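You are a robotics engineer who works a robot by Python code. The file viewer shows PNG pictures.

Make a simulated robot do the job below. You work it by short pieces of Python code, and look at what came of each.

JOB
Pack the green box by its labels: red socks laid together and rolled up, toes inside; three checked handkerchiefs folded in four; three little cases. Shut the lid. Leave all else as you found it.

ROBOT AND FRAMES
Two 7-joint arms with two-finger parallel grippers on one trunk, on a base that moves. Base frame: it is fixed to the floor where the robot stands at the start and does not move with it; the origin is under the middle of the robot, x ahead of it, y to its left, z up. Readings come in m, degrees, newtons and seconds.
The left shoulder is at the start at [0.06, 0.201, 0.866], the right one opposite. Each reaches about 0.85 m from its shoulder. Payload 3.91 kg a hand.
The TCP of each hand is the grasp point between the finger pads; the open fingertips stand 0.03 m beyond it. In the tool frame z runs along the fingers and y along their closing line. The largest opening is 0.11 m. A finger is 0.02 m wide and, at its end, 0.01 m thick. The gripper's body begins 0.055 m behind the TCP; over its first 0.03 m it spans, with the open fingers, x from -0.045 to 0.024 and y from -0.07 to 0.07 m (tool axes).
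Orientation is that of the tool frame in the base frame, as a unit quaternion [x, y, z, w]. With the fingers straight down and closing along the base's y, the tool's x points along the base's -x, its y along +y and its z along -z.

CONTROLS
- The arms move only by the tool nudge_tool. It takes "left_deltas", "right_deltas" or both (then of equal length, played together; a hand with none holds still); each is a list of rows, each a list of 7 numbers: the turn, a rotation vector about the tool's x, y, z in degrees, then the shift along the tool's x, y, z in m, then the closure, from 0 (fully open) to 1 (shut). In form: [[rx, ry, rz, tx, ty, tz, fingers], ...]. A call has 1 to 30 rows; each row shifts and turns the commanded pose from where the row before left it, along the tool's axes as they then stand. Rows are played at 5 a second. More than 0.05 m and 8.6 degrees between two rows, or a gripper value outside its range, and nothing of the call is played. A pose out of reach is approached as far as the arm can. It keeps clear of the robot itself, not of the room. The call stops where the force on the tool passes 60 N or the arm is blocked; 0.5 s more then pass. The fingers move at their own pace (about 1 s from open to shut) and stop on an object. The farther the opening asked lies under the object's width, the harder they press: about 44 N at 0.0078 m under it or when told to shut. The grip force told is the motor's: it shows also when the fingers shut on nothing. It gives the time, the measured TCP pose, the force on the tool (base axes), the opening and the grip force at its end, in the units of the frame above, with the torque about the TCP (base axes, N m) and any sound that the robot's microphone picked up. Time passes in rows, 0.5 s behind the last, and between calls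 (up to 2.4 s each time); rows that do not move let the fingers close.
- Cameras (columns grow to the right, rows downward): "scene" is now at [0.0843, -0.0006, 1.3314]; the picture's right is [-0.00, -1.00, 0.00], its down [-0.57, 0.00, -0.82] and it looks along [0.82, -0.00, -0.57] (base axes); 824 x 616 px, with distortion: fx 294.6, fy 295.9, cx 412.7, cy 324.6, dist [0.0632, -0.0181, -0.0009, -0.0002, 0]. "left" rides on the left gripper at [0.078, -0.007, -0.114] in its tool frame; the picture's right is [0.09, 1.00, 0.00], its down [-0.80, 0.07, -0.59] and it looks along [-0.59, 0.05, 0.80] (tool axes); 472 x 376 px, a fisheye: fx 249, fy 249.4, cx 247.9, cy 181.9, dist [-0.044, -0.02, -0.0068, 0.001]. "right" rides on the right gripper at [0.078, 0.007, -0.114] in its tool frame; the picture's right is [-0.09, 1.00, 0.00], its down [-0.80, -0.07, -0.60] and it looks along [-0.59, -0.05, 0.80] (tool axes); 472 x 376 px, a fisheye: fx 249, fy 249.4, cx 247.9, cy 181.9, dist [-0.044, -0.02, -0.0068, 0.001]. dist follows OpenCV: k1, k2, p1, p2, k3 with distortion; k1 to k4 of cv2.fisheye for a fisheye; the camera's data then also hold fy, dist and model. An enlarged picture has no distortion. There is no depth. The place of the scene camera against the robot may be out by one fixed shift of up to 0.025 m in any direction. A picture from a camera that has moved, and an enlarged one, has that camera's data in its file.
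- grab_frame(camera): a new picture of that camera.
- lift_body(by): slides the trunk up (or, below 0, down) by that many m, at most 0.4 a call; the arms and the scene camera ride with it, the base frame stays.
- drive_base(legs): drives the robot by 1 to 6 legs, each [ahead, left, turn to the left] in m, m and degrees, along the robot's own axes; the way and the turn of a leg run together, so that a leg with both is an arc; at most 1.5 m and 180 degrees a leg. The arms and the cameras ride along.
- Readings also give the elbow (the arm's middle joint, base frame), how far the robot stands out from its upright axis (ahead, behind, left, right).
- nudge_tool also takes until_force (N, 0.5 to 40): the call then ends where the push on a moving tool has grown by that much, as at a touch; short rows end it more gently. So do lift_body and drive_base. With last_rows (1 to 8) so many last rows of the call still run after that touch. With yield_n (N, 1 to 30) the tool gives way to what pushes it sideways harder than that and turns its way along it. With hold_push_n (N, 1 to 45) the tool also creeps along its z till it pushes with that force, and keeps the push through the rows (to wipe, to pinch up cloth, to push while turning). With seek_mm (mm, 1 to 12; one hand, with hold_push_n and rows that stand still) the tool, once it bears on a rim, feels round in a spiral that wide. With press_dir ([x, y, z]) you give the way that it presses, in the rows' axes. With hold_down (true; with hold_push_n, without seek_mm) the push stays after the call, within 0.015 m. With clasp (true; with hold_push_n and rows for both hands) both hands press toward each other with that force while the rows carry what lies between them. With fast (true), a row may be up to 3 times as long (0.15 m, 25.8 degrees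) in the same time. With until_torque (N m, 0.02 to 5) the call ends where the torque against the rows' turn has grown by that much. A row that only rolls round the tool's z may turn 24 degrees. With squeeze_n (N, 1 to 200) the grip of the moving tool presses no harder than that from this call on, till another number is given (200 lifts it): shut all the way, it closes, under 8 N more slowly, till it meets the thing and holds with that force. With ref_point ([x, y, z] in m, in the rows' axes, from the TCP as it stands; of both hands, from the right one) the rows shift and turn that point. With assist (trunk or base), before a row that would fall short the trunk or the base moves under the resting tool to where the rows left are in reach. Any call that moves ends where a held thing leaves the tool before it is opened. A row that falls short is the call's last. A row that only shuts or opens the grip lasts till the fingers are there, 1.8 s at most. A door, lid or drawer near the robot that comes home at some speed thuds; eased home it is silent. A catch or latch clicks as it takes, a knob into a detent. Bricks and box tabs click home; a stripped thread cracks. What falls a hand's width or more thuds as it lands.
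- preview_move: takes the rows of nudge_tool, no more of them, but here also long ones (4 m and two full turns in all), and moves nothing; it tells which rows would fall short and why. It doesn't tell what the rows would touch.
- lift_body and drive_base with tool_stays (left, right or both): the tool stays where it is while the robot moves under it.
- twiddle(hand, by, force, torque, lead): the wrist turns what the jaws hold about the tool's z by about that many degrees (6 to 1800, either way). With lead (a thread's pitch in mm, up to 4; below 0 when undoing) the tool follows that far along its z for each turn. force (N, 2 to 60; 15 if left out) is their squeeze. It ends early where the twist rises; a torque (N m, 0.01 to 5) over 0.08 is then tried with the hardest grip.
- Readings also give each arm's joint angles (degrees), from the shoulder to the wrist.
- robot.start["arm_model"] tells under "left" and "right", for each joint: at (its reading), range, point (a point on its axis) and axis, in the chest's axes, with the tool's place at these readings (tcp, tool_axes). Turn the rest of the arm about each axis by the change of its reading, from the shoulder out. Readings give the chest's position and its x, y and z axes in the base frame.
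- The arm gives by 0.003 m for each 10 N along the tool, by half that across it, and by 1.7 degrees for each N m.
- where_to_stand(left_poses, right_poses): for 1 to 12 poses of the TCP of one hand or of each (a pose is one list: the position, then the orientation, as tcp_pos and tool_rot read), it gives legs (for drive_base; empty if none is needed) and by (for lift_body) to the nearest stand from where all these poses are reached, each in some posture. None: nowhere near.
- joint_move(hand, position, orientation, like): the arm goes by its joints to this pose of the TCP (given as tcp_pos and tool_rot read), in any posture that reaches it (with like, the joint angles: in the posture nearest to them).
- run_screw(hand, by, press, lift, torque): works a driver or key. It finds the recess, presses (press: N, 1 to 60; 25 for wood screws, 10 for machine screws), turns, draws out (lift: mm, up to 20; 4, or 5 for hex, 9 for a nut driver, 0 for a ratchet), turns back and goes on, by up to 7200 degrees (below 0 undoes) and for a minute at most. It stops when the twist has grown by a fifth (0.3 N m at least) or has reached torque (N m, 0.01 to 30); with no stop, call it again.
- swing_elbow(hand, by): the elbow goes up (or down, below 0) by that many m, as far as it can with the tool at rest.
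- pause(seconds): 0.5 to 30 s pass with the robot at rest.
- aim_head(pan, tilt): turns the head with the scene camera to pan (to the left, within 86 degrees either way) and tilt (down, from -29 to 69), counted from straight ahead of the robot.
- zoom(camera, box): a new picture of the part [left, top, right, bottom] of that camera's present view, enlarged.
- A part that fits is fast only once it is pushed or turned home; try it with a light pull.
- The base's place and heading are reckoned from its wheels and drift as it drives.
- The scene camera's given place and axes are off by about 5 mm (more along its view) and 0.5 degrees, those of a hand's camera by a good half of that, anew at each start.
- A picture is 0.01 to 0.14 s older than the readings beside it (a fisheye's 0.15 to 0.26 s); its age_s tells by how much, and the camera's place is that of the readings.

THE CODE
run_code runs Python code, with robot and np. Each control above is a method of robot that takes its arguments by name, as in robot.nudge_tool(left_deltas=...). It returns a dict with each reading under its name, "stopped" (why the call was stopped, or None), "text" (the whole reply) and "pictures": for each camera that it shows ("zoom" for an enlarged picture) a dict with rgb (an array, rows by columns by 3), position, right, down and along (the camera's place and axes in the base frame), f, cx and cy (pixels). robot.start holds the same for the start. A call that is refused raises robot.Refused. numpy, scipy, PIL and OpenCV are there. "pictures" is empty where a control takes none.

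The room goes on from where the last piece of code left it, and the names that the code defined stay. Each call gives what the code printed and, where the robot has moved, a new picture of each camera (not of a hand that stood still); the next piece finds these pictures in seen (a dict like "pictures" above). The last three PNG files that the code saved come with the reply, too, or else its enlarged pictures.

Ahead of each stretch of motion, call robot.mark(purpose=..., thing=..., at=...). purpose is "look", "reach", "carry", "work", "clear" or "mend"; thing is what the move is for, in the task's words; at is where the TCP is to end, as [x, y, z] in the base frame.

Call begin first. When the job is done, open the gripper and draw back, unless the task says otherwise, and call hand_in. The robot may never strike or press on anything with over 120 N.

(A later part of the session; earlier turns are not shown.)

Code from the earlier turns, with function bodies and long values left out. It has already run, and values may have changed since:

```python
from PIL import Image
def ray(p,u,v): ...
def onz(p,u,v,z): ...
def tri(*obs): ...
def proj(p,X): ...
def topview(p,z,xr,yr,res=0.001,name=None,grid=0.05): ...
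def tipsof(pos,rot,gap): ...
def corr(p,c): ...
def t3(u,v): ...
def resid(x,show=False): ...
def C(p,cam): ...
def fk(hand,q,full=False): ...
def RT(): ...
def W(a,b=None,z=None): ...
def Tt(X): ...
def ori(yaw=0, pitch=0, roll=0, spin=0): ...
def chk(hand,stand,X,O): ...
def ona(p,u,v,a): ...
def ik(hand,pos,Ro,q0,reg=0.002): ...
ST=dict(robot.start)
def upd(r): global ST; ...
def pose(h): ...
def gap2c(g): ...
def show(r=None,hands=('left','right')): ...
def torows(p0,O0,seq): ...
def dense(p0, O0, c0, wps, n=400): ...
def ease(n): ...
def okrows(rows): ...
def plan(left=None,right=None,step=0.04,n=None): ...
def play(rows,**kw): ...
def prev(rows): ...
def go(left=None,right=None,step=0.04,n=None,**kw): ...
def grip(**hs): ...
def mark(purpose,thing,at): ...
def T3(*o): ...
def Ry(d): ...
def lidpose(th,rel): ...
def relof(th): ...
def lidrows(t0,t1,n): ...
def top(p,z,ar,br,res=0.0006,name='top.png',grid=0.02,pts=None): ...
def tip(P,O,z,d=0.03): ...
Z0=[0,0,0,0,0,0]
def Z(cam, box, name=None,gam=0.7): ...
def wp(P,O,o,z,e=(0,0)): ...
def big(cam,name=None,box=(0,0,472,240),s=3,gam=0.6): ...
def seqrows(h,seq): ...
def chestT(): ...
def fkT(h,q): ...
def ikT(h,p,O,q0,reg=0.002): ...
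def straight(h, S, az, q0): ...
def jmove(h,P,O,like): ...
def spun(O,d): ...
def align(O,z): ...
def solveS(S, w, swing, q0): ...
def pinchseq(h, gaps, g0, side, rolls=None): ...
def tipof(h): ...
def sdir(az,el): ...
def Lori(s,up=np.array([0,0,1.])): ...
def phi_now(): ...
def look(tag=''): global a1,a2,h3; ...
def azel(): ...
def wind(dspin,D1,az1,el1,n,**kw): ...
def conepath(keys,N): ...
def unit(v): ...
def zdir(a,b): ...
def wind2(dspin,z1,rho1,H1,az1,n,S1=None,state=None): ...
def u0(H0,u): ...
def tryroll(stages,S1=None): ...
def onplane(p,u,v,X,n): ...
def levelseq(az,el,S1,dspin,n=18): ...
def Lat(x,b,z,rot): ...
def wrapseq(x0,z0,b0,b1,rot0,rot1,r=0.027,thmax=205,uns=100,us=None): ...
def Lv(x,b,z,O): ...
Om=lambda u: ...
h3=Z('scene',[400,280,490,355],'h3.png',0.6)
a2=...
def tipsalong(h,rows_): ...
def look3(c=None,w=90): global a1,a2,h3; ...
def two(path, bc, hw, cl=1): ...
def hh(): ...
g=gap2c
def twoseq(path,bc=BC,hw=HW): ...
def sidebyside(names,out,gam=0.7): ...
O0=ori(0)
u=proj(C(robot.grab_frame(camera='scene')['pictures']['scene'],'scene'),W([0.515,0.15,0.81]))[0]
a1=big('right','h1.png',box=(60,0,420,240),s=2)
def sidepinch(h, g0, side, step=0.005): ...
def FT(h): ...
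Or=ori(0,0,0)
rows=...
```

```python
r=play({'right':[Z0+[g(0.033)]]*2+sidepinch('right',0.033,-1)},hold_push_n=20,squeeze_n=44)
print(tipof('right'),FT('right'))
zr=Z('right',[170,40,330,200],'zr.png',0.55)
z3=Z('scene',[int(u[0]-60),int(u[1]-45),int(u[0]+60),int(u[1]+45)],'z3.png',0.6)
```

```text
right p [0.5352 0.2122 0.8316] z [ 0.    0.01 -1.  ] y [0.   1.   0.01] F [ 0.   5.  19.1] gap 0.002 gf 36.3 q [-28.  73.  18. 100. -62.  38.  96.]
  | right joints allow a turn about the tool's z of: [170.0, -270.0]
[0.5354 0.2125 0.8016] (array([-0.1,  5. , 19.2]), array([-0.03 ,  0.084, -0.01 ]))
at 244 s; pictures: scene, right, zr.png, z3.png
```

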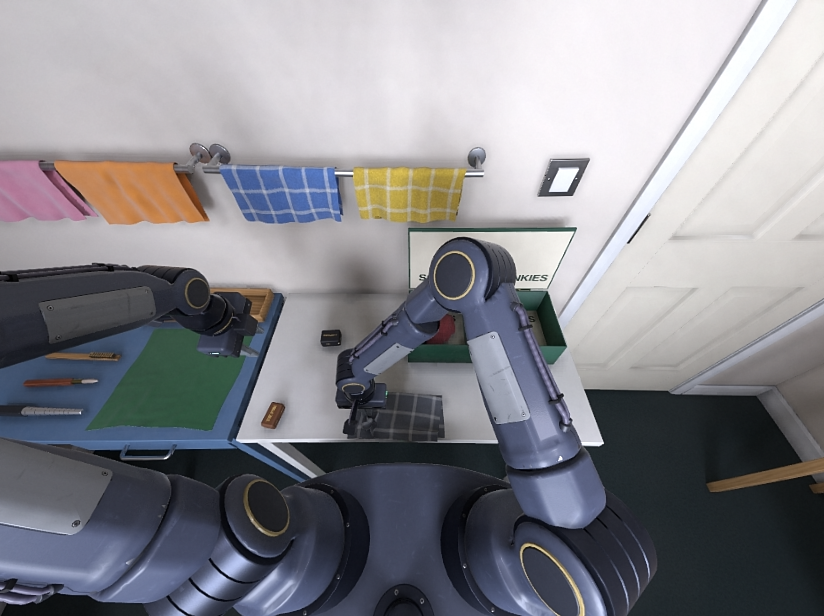

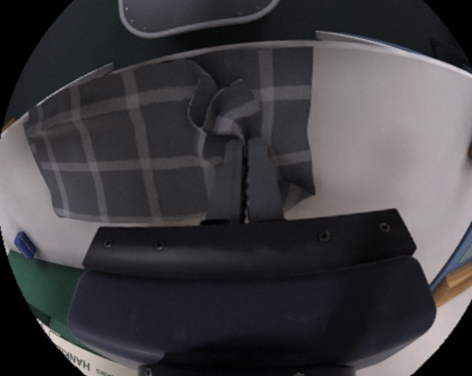

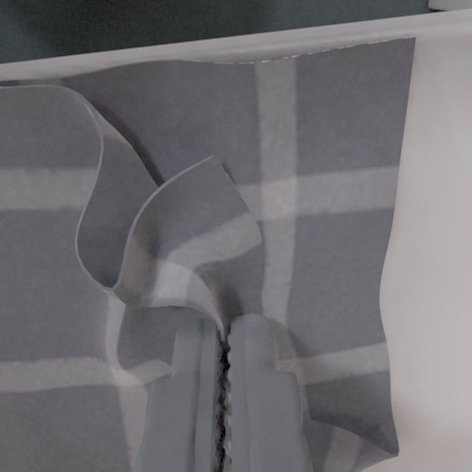

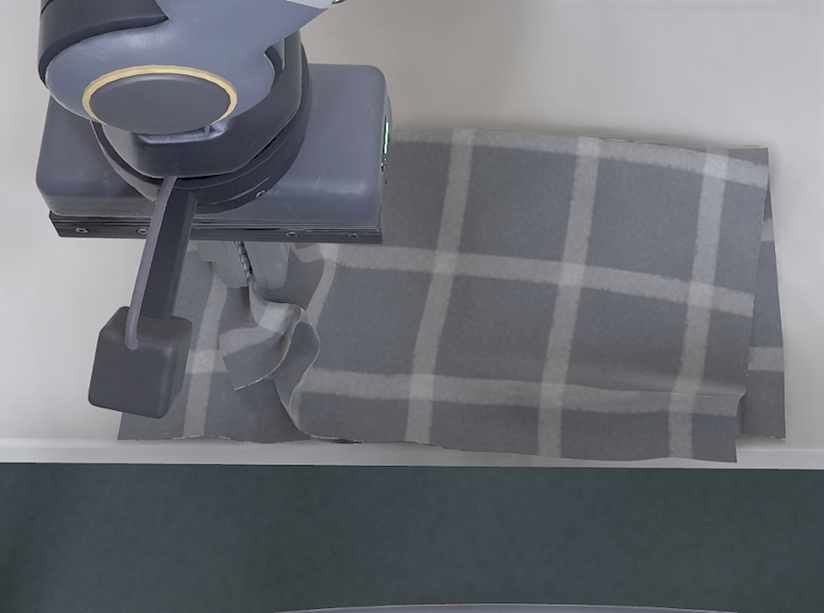

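```python
Or=ori(0,0,-2.5)
rows=seqrows('right',[(tip([0.534,0.2115],O0,0.8035),O0,1),(tip([0.534,0.2115],O0,0.8038),O0,1)]+[(tip([0.534,0.2105+gg/2],ori(0,0,-2.5*k),0.8038),ori(0,0,-2.5*k),g(gg)) for gg,k in ((0.013,0.2),(0.020,0.5),(0.027,0.8),(0.032,1),(0.032,1))])
r=play({'right':rows}); print('free',np.round(np.array(ST['right_torque'])@RT(),3))
r=play({'right':[Z0+[g(0.032)]]*5},hold_push_n=6)
print(tipof('right'),FT('right'), pose('right')[1][:,2])
zr=Z('right',[170,40,330,200],'zr.png',0.55)
```

```text
right p [0.534  0.2232 0.8324] z [-0.   -0.05 -1.  ] y [-0.01  1.   -0.05] F [ 0.4 -4.4 17.5] gap 0.0316 gf 0.0 q [-30.  76.  20.  95. -59.  44.  93.]
  | right joints allow a turn about the tool's z of: [160.0, -270.0]
free [0.258 0.129 0.03 ]
right p [0.5336 0.2246 0.8327] z [-0.   -0.05 -1.  ] y [-0.01  1.   -0.05] F [ 0.8 -1.3  5.9] gap 0.032 gf 0.0 q [-31.  76.  20.  95. -59.  44.  93.]
  | right joints allow a turn about the tool's z of: [160.0, -270.0]
[0.5336 0.223  0.8027] (array([ 0.7, -2. ,  7.9]), array([0.097, 0.048, 0.   ])) [-0.0031 -0.0519 -0.9986]
at 248 s; pictures: scene, right, zr.png
```

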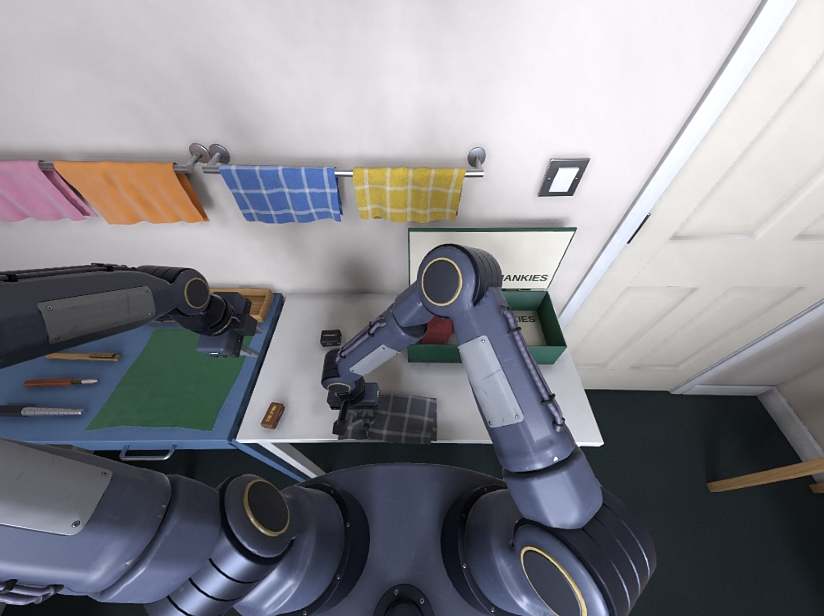

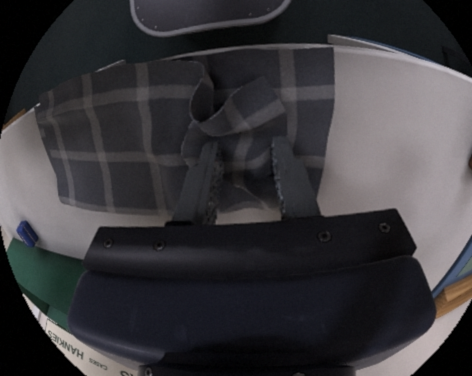

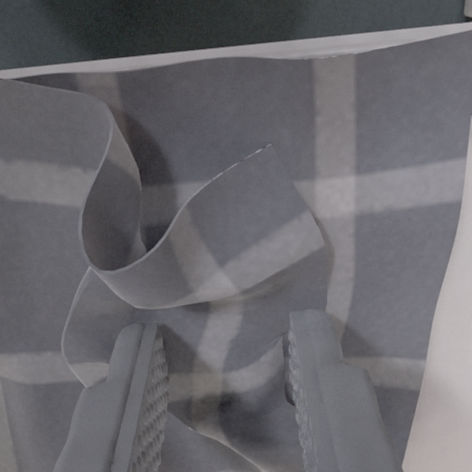

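```python
z3=Z('scene',[int(u[0]-66),int(u[1]-45),int(u[0]+54),int(u[1]+45)],'z3.png',0.6)
top(z3,0.801,(0.45,0.61),(0.01,0.29),0.0003,'ts.png',0.01)
zr=Z('right',[140,20,370,230],'zr.png',0.55)
```

```text
at 248 s; pictures: z3.png, ts.png, zr.png
```

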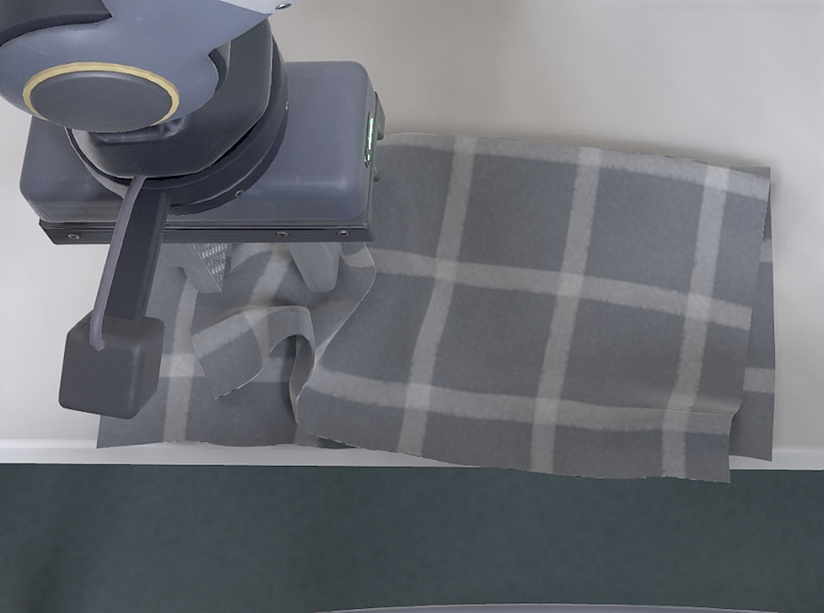

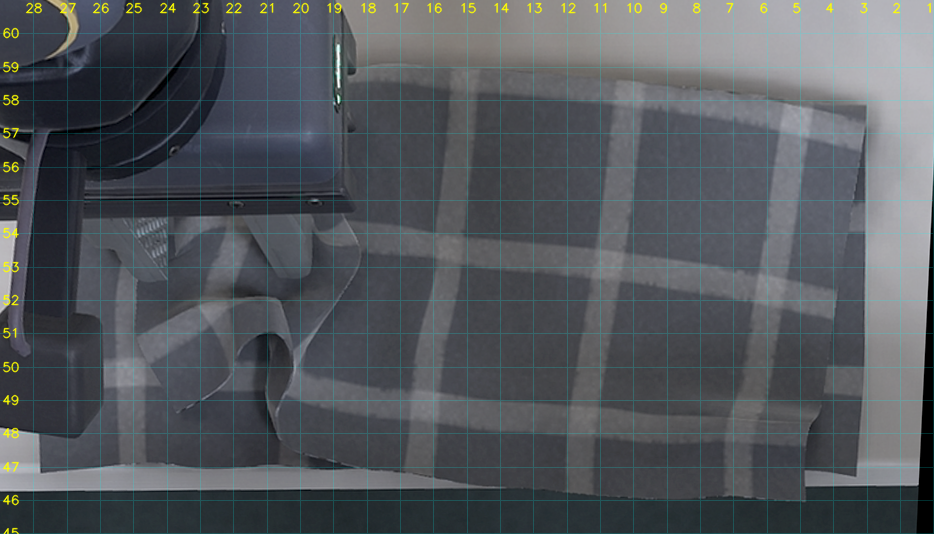

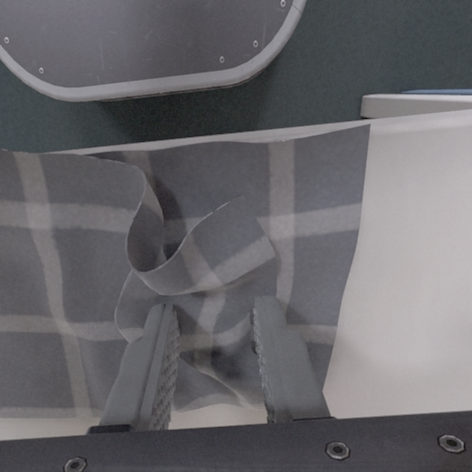

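```python
mark('mend','grey checked handkerchief',[0.570,0.05,0.85])
GF=0.025
Orr=ori(86,0,0); Oll=ori(-92,0,0)
r=go(right=[(tip([0.534,0.222],O0,0.83),O0,g(0.032)),(tip([0.55,0.15],ori(35),0.86),ori(35),g(0.03)),(tip([0.569,0.055],Orr,0.845),Orr,g(GF)),(tip([0.570,0.047],Orr,0.822),Orr,g(GF))],
     left=[([0.60,0.425,1.03],ori(-90,0,13),g(0.035)),([0.585,0.34,0.93],ori(-91,0,5),g(0.03)),(tip([0.578,0.262],Oll,0.85),Oll,g(GF)),(tip([0.578,0.258],Oll,0.83),Oll,g(GF))],step=0.03)
look3([0.55,0.15,0.81],70); hh()
top(a2,0.803,(0.45,0.63),(0.17,0.31),0.0003,'tl.png',0.01); top(a1,0.803,(0.45,0.63),(0.0,0.14),0.0003,'tr.png',0.01)
sidebyside(['tl.png','tr.png'],'tt.png'); hh()
```

```text
left p [0.5795 0.2583 0.8594] z [ 0.01  0.   -1.  ] y [ 1.   -0.03  0.01] F [-0.2  0.2  0.5] gap 0.0261 gf 0.0 q [  2.  49.   6. 120. -67.  27. -26.]
right p [0.5705 0.0471 0.85  ] z [-0.  0. -1.] y [-1.    0.07  0.  ] F [ 0.1  0.2 -0.3] gap 0.0261 gf 0.0 q [  2.  61.  25. 116. -79.  43.   3.]
  | left joints allow a turn about the tool's z of: [150.0, -320.0] | right joints allow a turn about the tool's z of: [290.0, -170.0]
at 253 s; pictures: scene, right, left, tt.png, hh.png, h3.png
```

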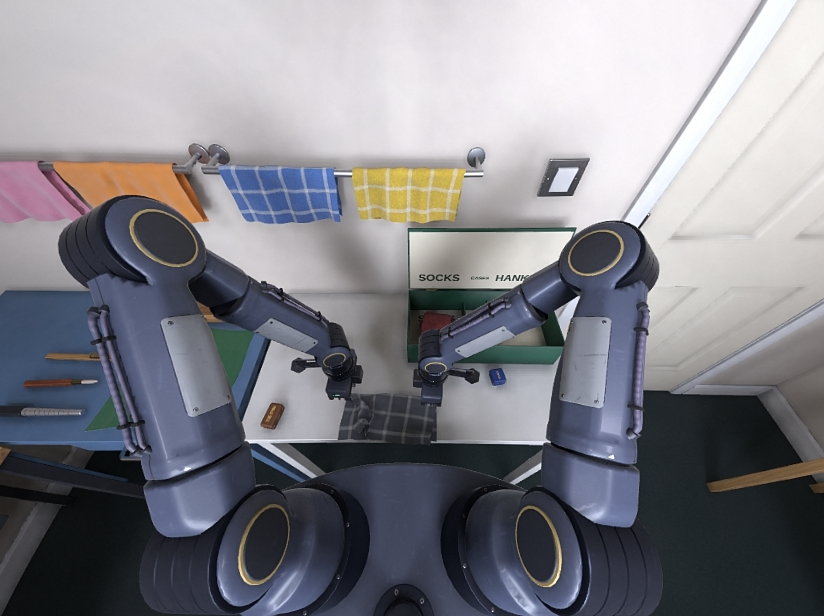

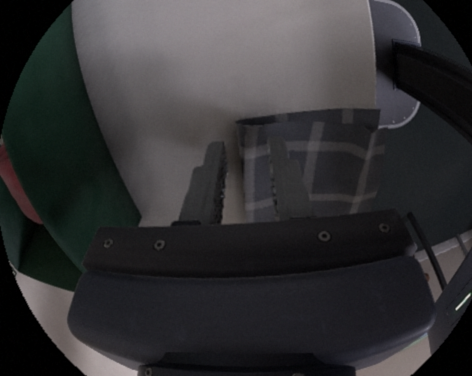

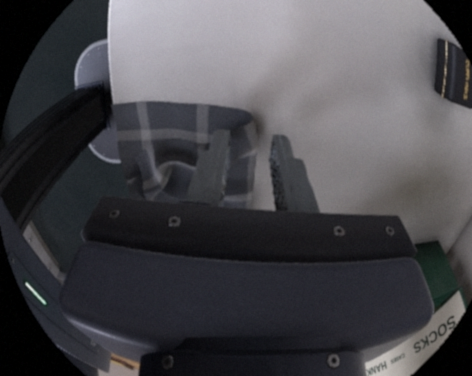

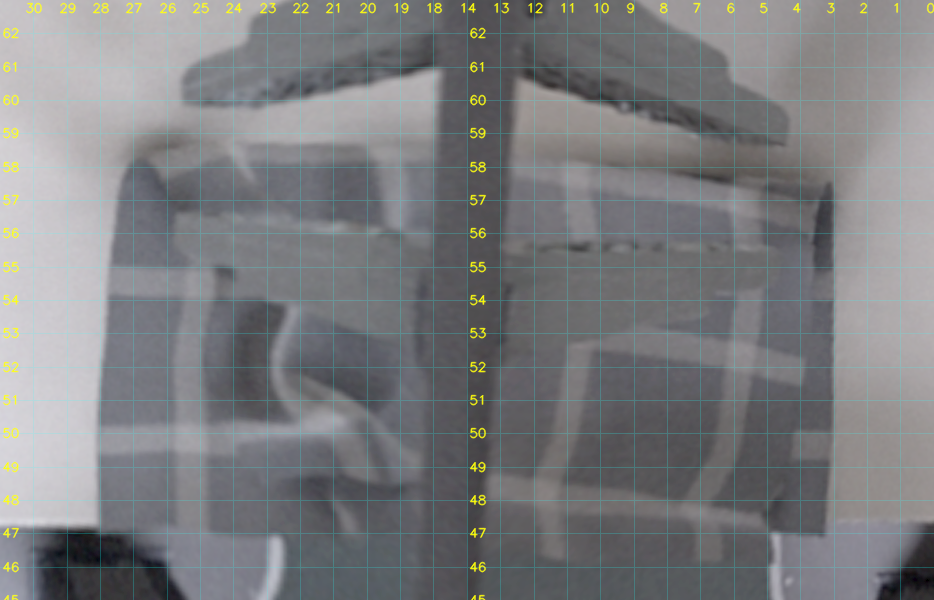

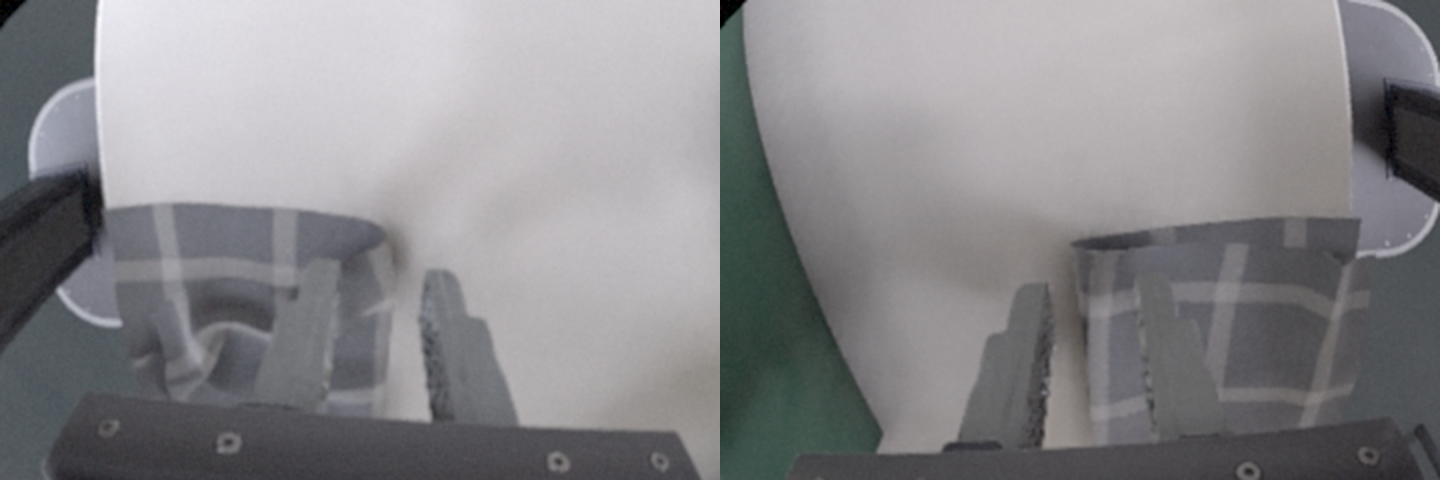

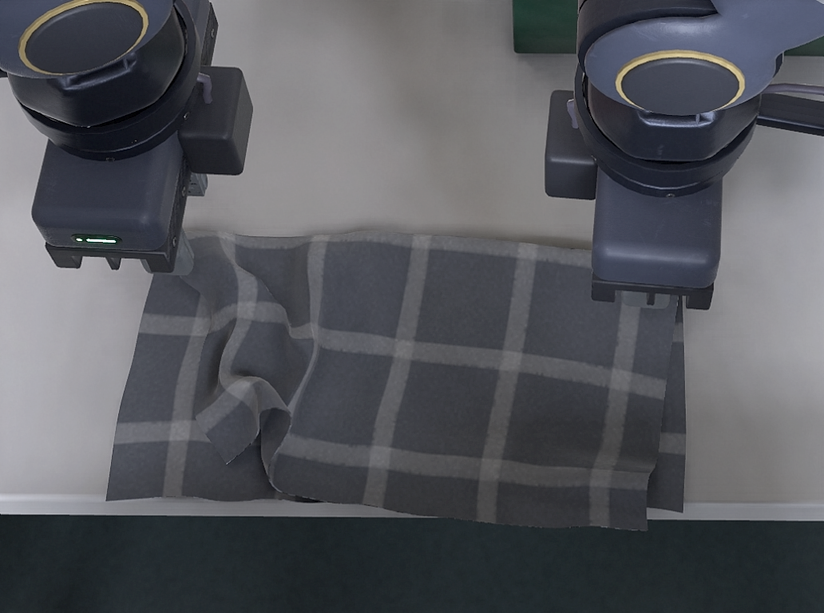

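```python
mark('mend','grey checked handkerchief',[0.567,0.046,0.832])
Orr=ori(86,0,1.5); Oll=ori(-91,0,-1.5)
r=go(right=[(tip([0.567,0.046],Orr,0.8035),Orr,g(0.026))],left=[(tip([0.5765,0.254],Oll,0.8035),Oll,g(0.026))],n=4)
r=play({'right':[Z0+[g(0.026)]]*5,'left':[Z0+[g(0.026)]]*5},hold_push_n=6)
print(tipof('left'),FT('left'),tipof('right'),FT('right'))
zl=Z('left',[180,70,320,210],'zl.png',0.55); zr=Z('right',[180,70,320,210],'zr.png',0.55); sidebyside(['zl.png','zr.png'],'zz.png',1)
```

```text
left p [0.5771 0.254  0.833 ] z [-0.03 -0.   -1.  ] y [ 1.   -0.02 -0.03] F [-0.2  0.4  0.5] gap 0.0261 gf 0.0 q [  1.  54.   4. 118. -67.  26. -24.]
right p [0.5676 0.046  0.834 ] z [-0.02 -0.   -1.  ] y [-1.    0.07  0.02] F [ 0.3 -0.1 -0.2] gap 0.0261 gf 0.0 q [  3.  64.  25. 115. -81.  42.   4.]
  | left joints allow a turn about the tool's z of: [150.0, -320.0] | right joints allow a turn about the tool's z of: [290.0, -170.0]
right p [0.5673 0.046  0.8315] z [-0.02 -0.   -1.  ] y [-1.    0.07  0.02] F [ 0.9 -0.4  4.6] gap 0.0261 gf 0.1 q [  3.  64.  24. 115. -81.  42.   4.]
left p [0.5772 0.2541 0.8314] z [-0.03 -0.   -1.  ] y [ 1.   -0.02 -0.03] F [-0.1  1.   7.1] gap 0.0261 gf 0.3 q [  1.  54.   4. 118. -68.  26. -24.]
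  | left joints allow a turn about the tool's z of: [150.0, -320.0] | right joints allow a turn about the tool's z of: [290.0, -170.0]
[0.5763 0.254  0.8014] (array([0.1, 0.9, 4.8]), array([-0.051,  0.077, -0.01 ])) [0.5668 0.046  0.8015] (array([ 0.7, -0.5,  4.9]), array([-0.05 ,  0.087,  0.01 ]))
at 255 s; pictures: scene, right, left, zl.png, zr.png, zz.png
```

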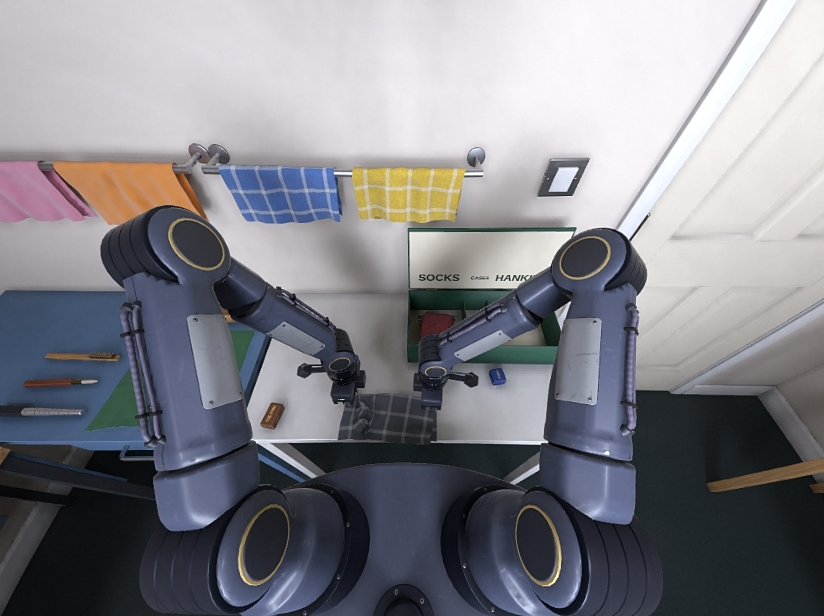

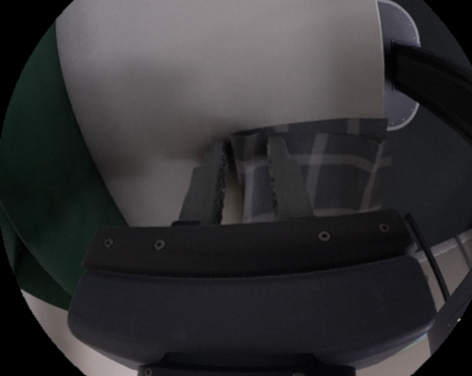

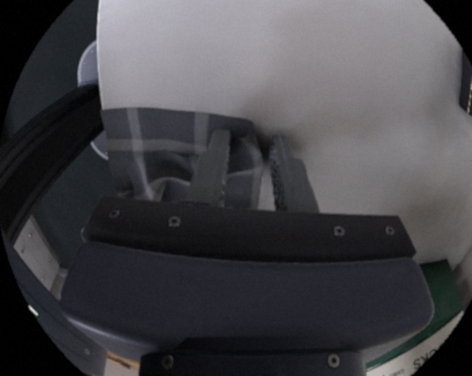

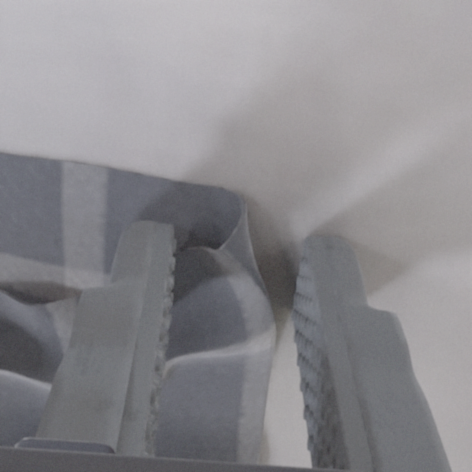

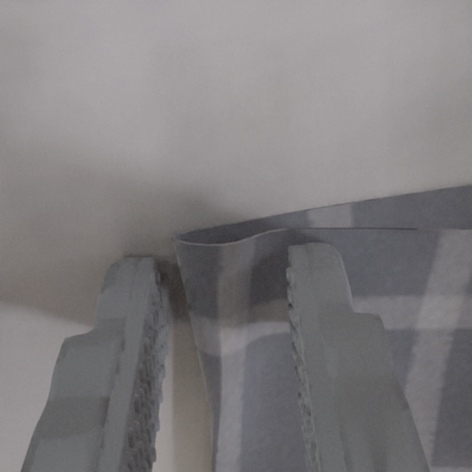

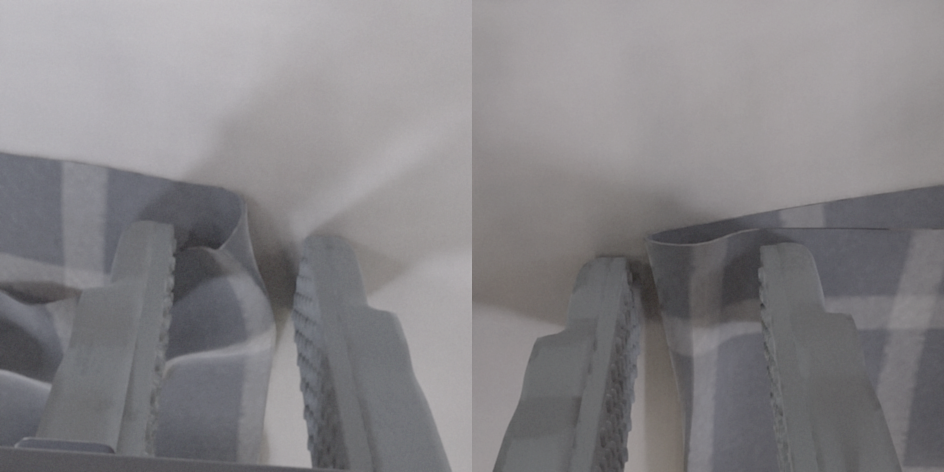

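```python
r=play({'right':[Z0+[g(0.026)],Z0+[1]],'left':[Z0+[g(0.026)],Z0+[1]]},hold_push_n=5,squeeze_n=25)
print(tipof('left'),FT('left'),tipof('right'),FT('right'))
zl=Z('left',[180,70,320,210],'zl.png',0.55); zr=Z('right',[180,70,320,210],'zr.png',0.55); sidebyside(['zl.png','zr.png'],'zz.png',1)
look3([0.55,0.15,0.81],70); Image.open('zz.png').save('zz.png')
```

```text
right p [0.5674 0.0461 0.8316] z [-0.02 -0.   -1.  ] y [-1.    0.07  0.02] F [0.8 0.8 3.9] gap 0.002 gf 27.3 q [  3.  64.  24. 115. -81.  42.   3.]
left p [0.5776 0.2541 0.8318] z [-0.03 -0.   -1.  ] y [ 1.   -0.02 -0.03] F [-0.3  0.3  5.4] gap 0.002 gf 26.9 q [  1.  54.   4. 118. -67.  26. -24.]
  | left joints allow a turn about the tool's z of: [150.0, -320.0] | right joints allow a turn about the tool's z of: [290.0, -170.0]
[0.5767 0.254  0.8018] (array([-0.2,  0.4,  5.1]), array([-0.071, -0.001,  0.   ])) [0.5668 0.0461 0.8016] (array([0.8, 0. , 5. ]), array([ 0.042,  0.096, -0.01 ]))
at 258 s; pictures: scene, right, left, h2.png, h3.png, zz.png
```

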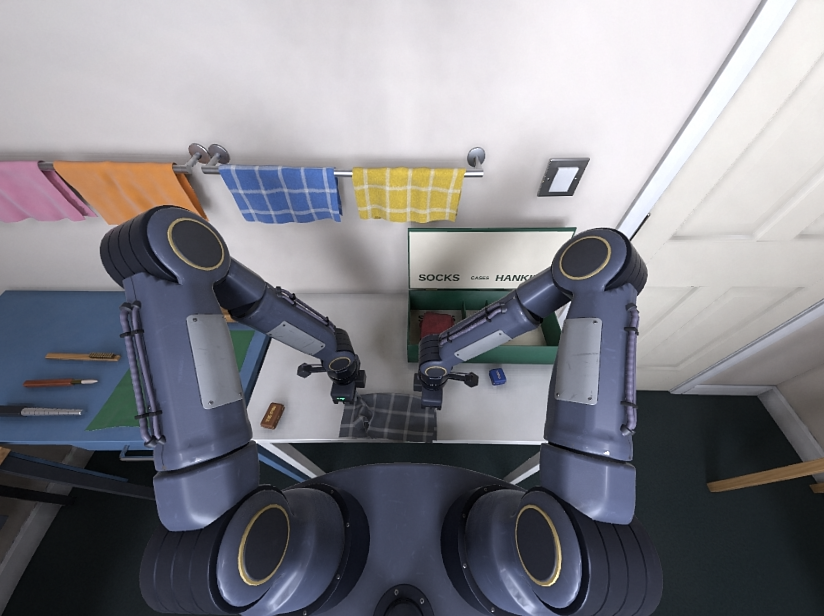

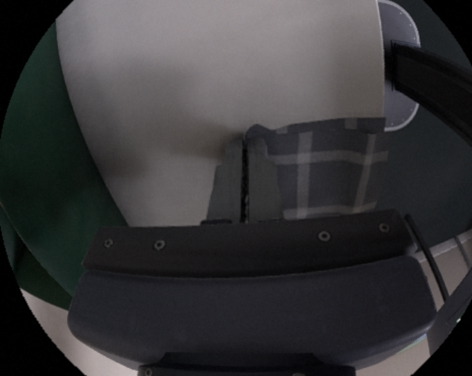

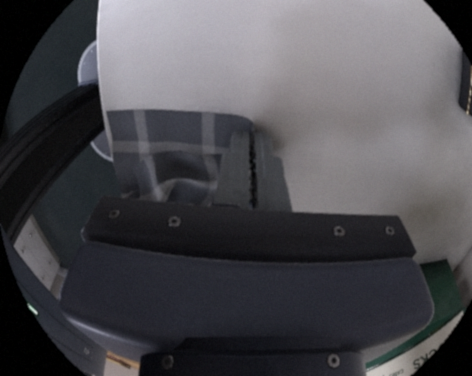

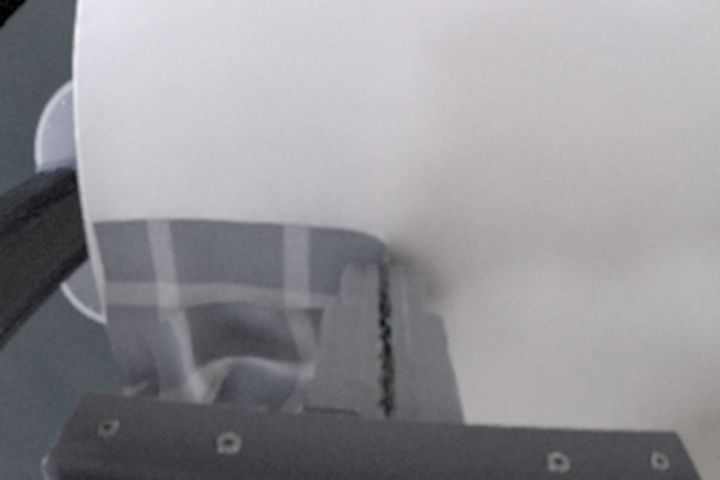

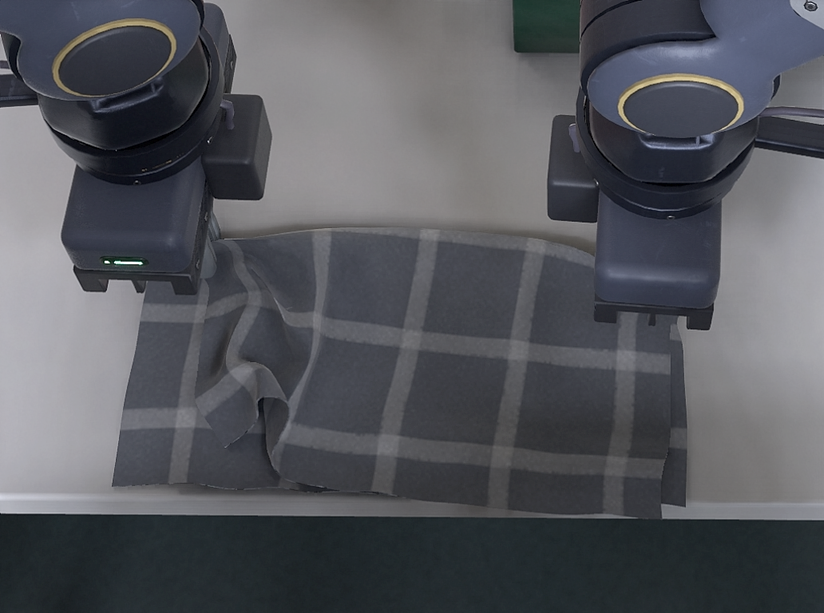

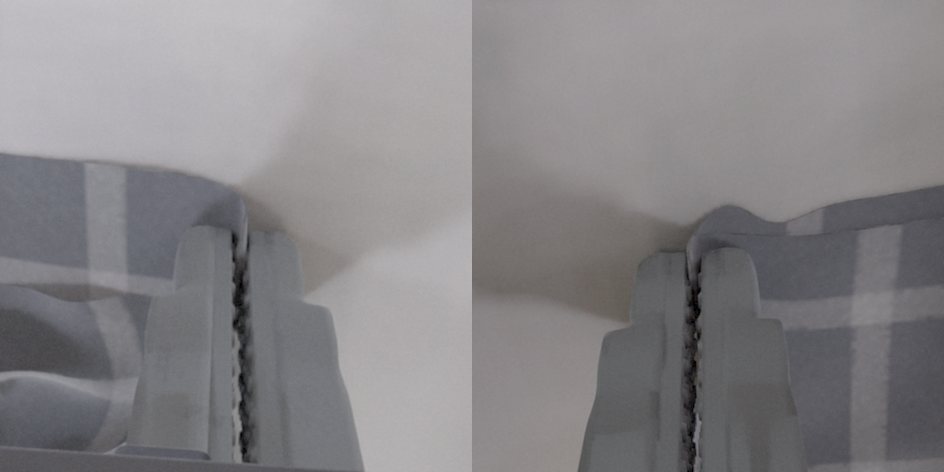

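```python
def twob(path,hw,cl=1):
    Lw=[];Rw=[]
    for w in path:
        a,bc,z,ln=w[:4]; c=w[4] if len(w)>4 else cl
        Ol=ori(-90,0,ln); Or=ori(90,0,-ln)
        Lw.append((tip([a,bc+hw],Ol,z),Ol,c)); Rw.append((tip([a,bc-hw],Or,z),Or,c))
    return dict(left=Lw,right=Rw)
HW2=0.1035; BE=-0.2865
w=twob([(0.566,0.15,0.83,0),(0.54,0.148,0.88,0),(0.522,0.135,0.925,0),(0.52,0.04,0.945,0),(0.515,-0.17,0.945,0),(0.492,BE,0.932,0)],HW2)
rows=plan(**w,step=0.028); print(len(rows['left']))
pv=robot.preview_move(left_deltas=rows['left'],right_deltas=rows['right']); print(pv['text'])
```

```text
22
every row is in reach
at 258 s; pictures: scene
```

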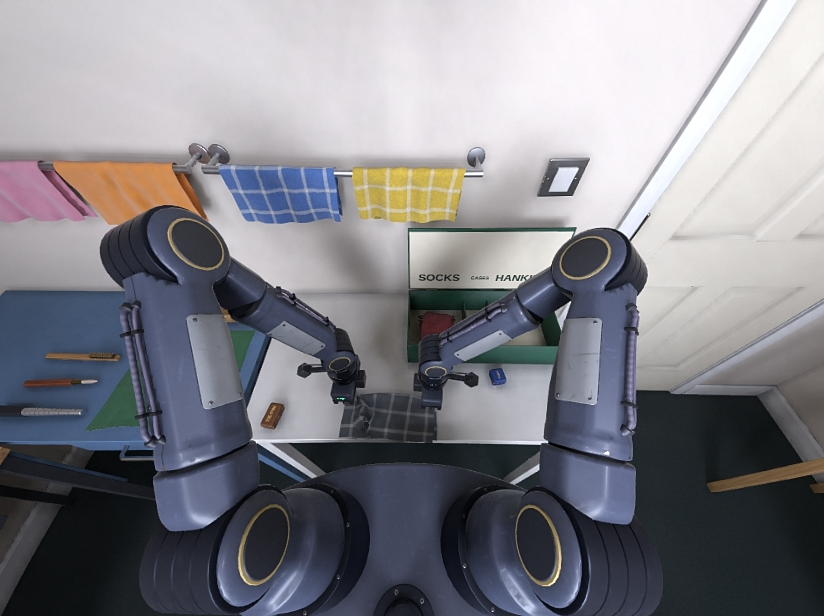

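```python
mark('carry','grey checked handkerchief',[0.492,BE,0.962])
r=play(rows)
look3([0.49,BE,0.88],80); hh()
```

```text
left p [ 0.4925 -0.1838  0.9587] z [ 0.  0. -1.] y [1. 0. 0.] F [-0.2  0.2  0.1] gap 0.002 gf 26.6 q [-51.  75.  25.  69. -38.  63.  -4.]
right p [ 0.4902 -0.3903  0.9597] z [ 0. -0. -1.] y [-1.  0. -0.] F [0.3 0.1 0. ] gap 0.002 gf 27.1 q [  81.   20.   37.  112.  -39.   43. -109.]
  | left joints allow a turn about the tool's z of: [180.0, -220.0] | right joints allow a turn about the tool's z of: [360.0, -80.0]
at 263 s; pictures: scene, right, left, h2.png, hh.png, h3.png
```

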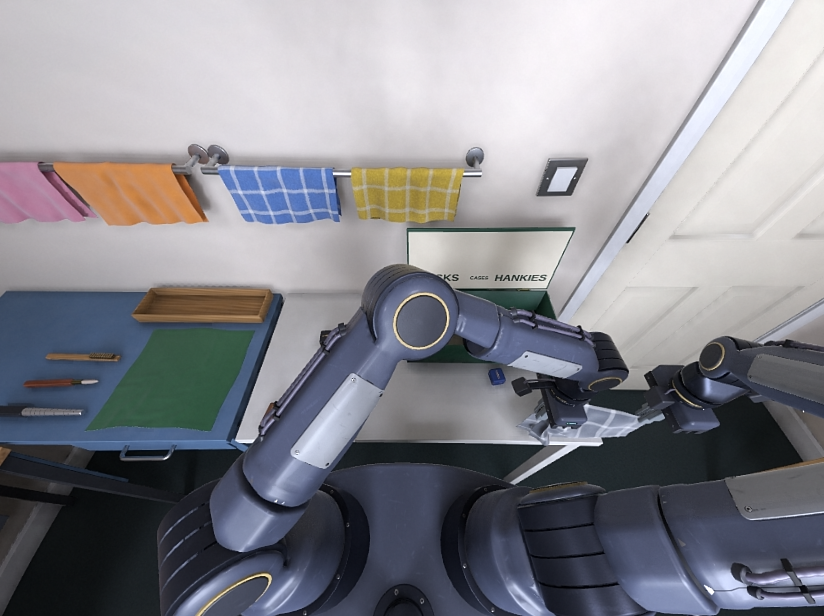

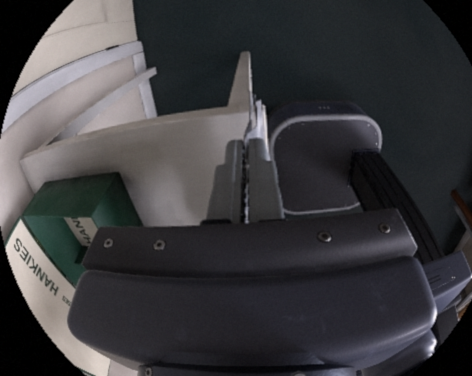

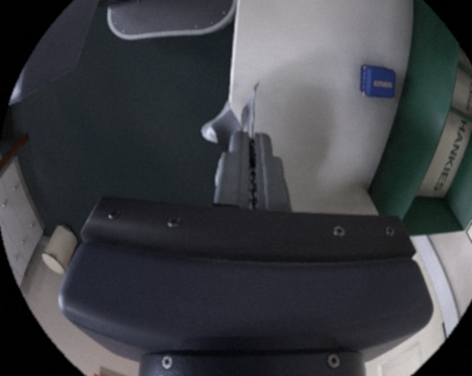

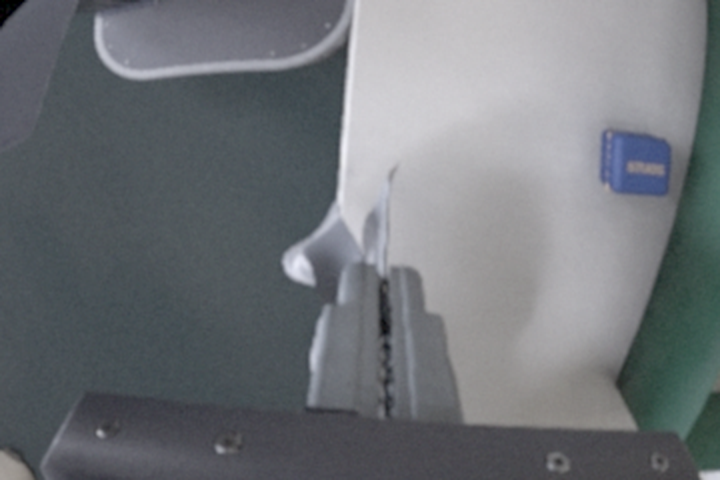

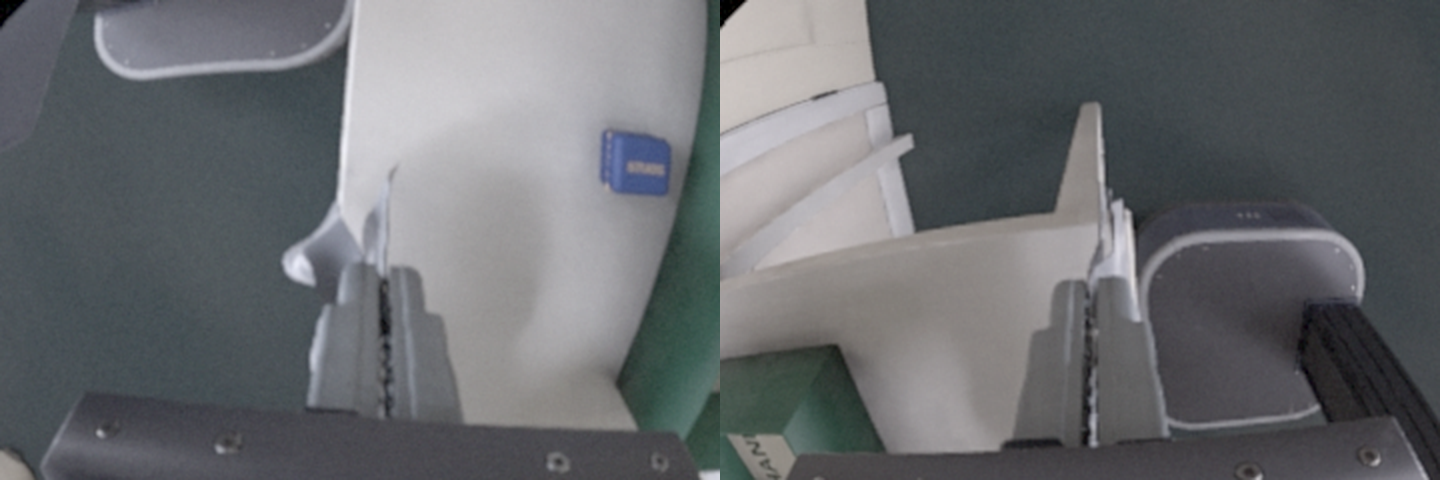

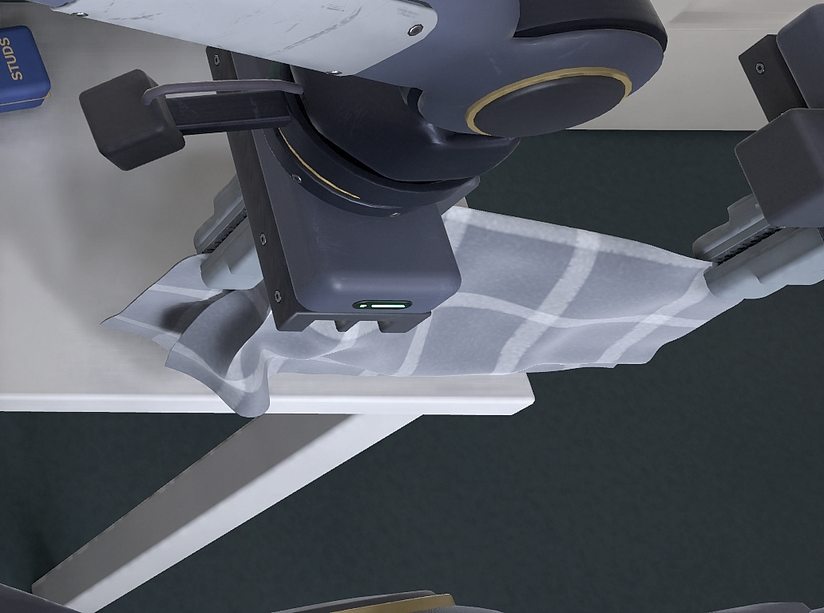

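```python
mark('carry','grey checked handkerchief',[0.593,BE,0.838])
w=twob([(0.486,BE,0.914,0),(0.497,BE,0.897,0),(0.53,BE,0.867,0),(0.565,BE,0.835,0),(0.587,BE,0.816,0),(0.593,BE,0.808,0)],HW2)
r=go(**w,step=0.014)
look3([0.54,BE,0.81],80); hh()
```

```text
left p [ 0.5934 -0.1827  0.8376] z [ 0.  0. -1.] y [1. 0. 0.] F [-0.4  0.6  0.5] gap 0.002 gf 27.2 q [-44.  93.  20.  49. -41.  61. -17.]
right p [ 0.5929 -0.3896  0.837 ] z [-0.  0. -1.] y [-1.  0.  0.] F [ 0.5 -0.2 -0.4] gap 0.002 gf 26.8 q [ 62.  47.  26.  94. -56.  41. -91.]
  | left joints allow a turn about the tool's z of: [160.0, -210.0] | right joints allow a turn about the tool's z of: [350.0, -90.0]
at 266 s; pictures: scene, right, left, h2.png, hh.png, h3.png
```

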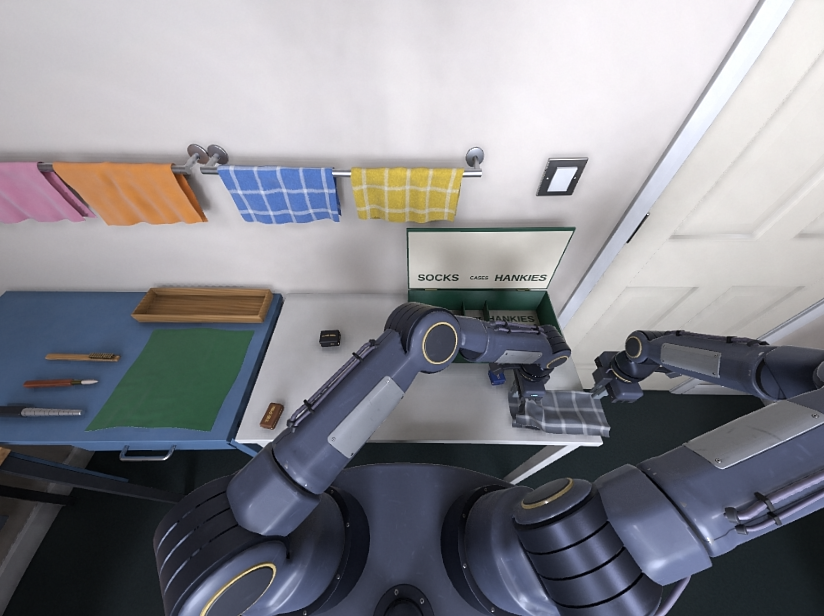

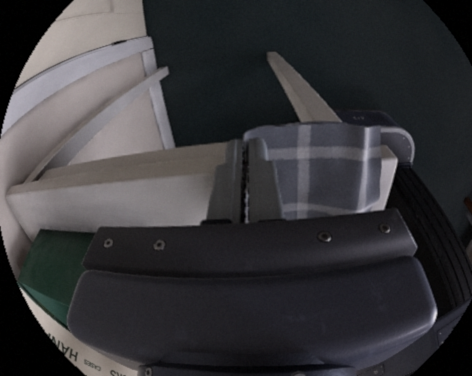

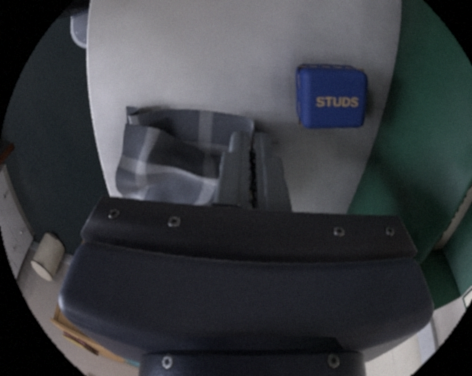

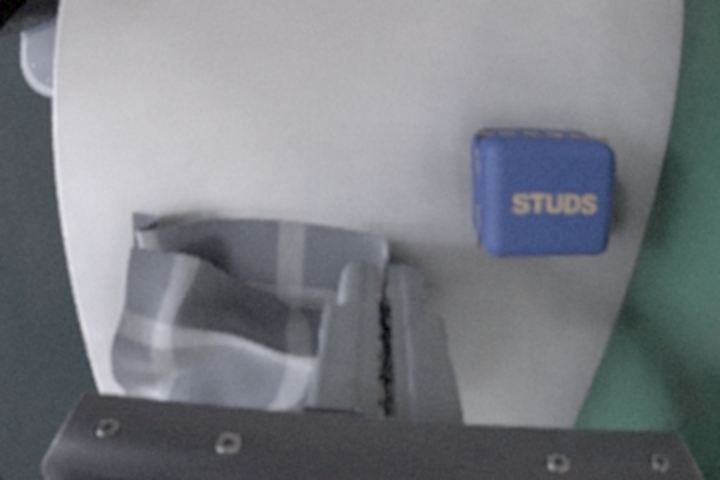

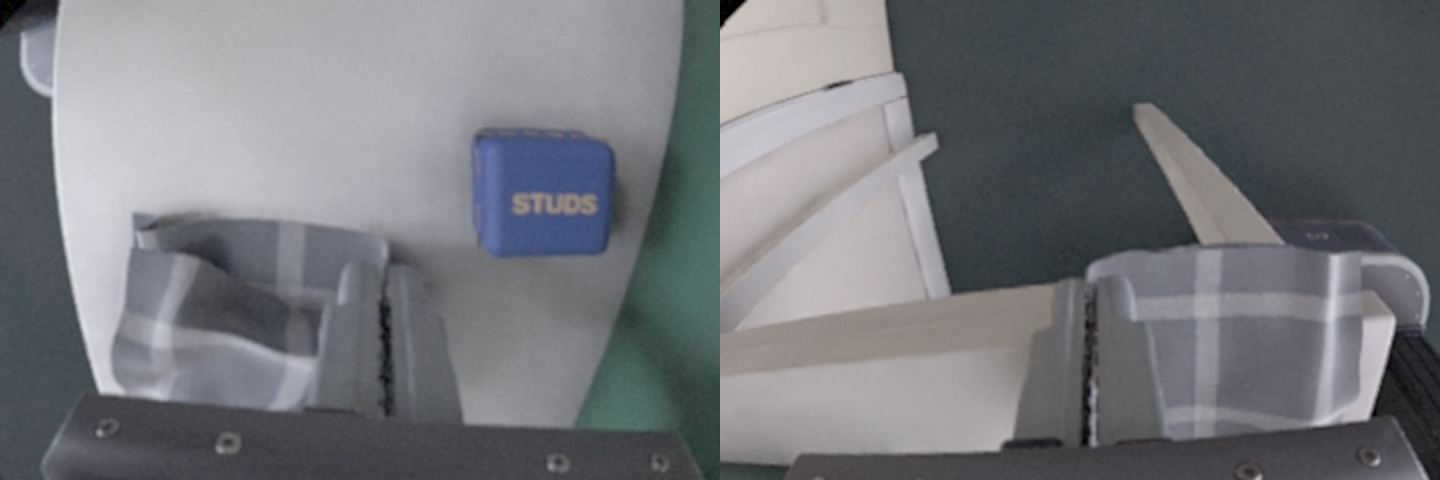

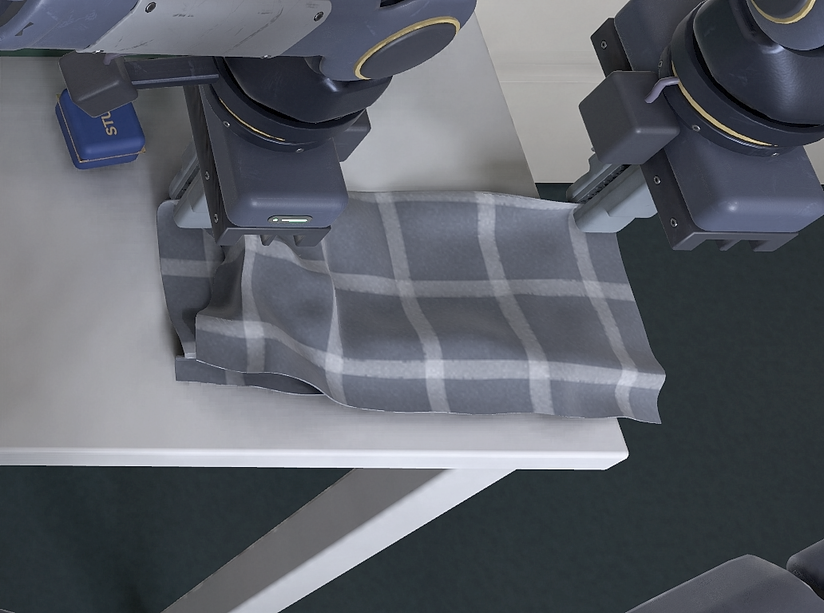

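```python
top(h3,0.802,(0.45,0.64),(-0.44,-0.13),0.0003,'ts.png',0.01)
top(a1,0.801,(0.45,0.66),(-0.44,-0.32),0.0003,'tr.png',0.01)
print(ST['chest position'],ST['chest axes'])
```

```text
[0.1934, 0.1219, 1.1358] [[0.9912, 0.132, -0.0018], [-0.132, 0.9912, 0.0022], [0.0021, -0.002, 1.0]]
at 266 s; pictures: ts.png, tr.png
```

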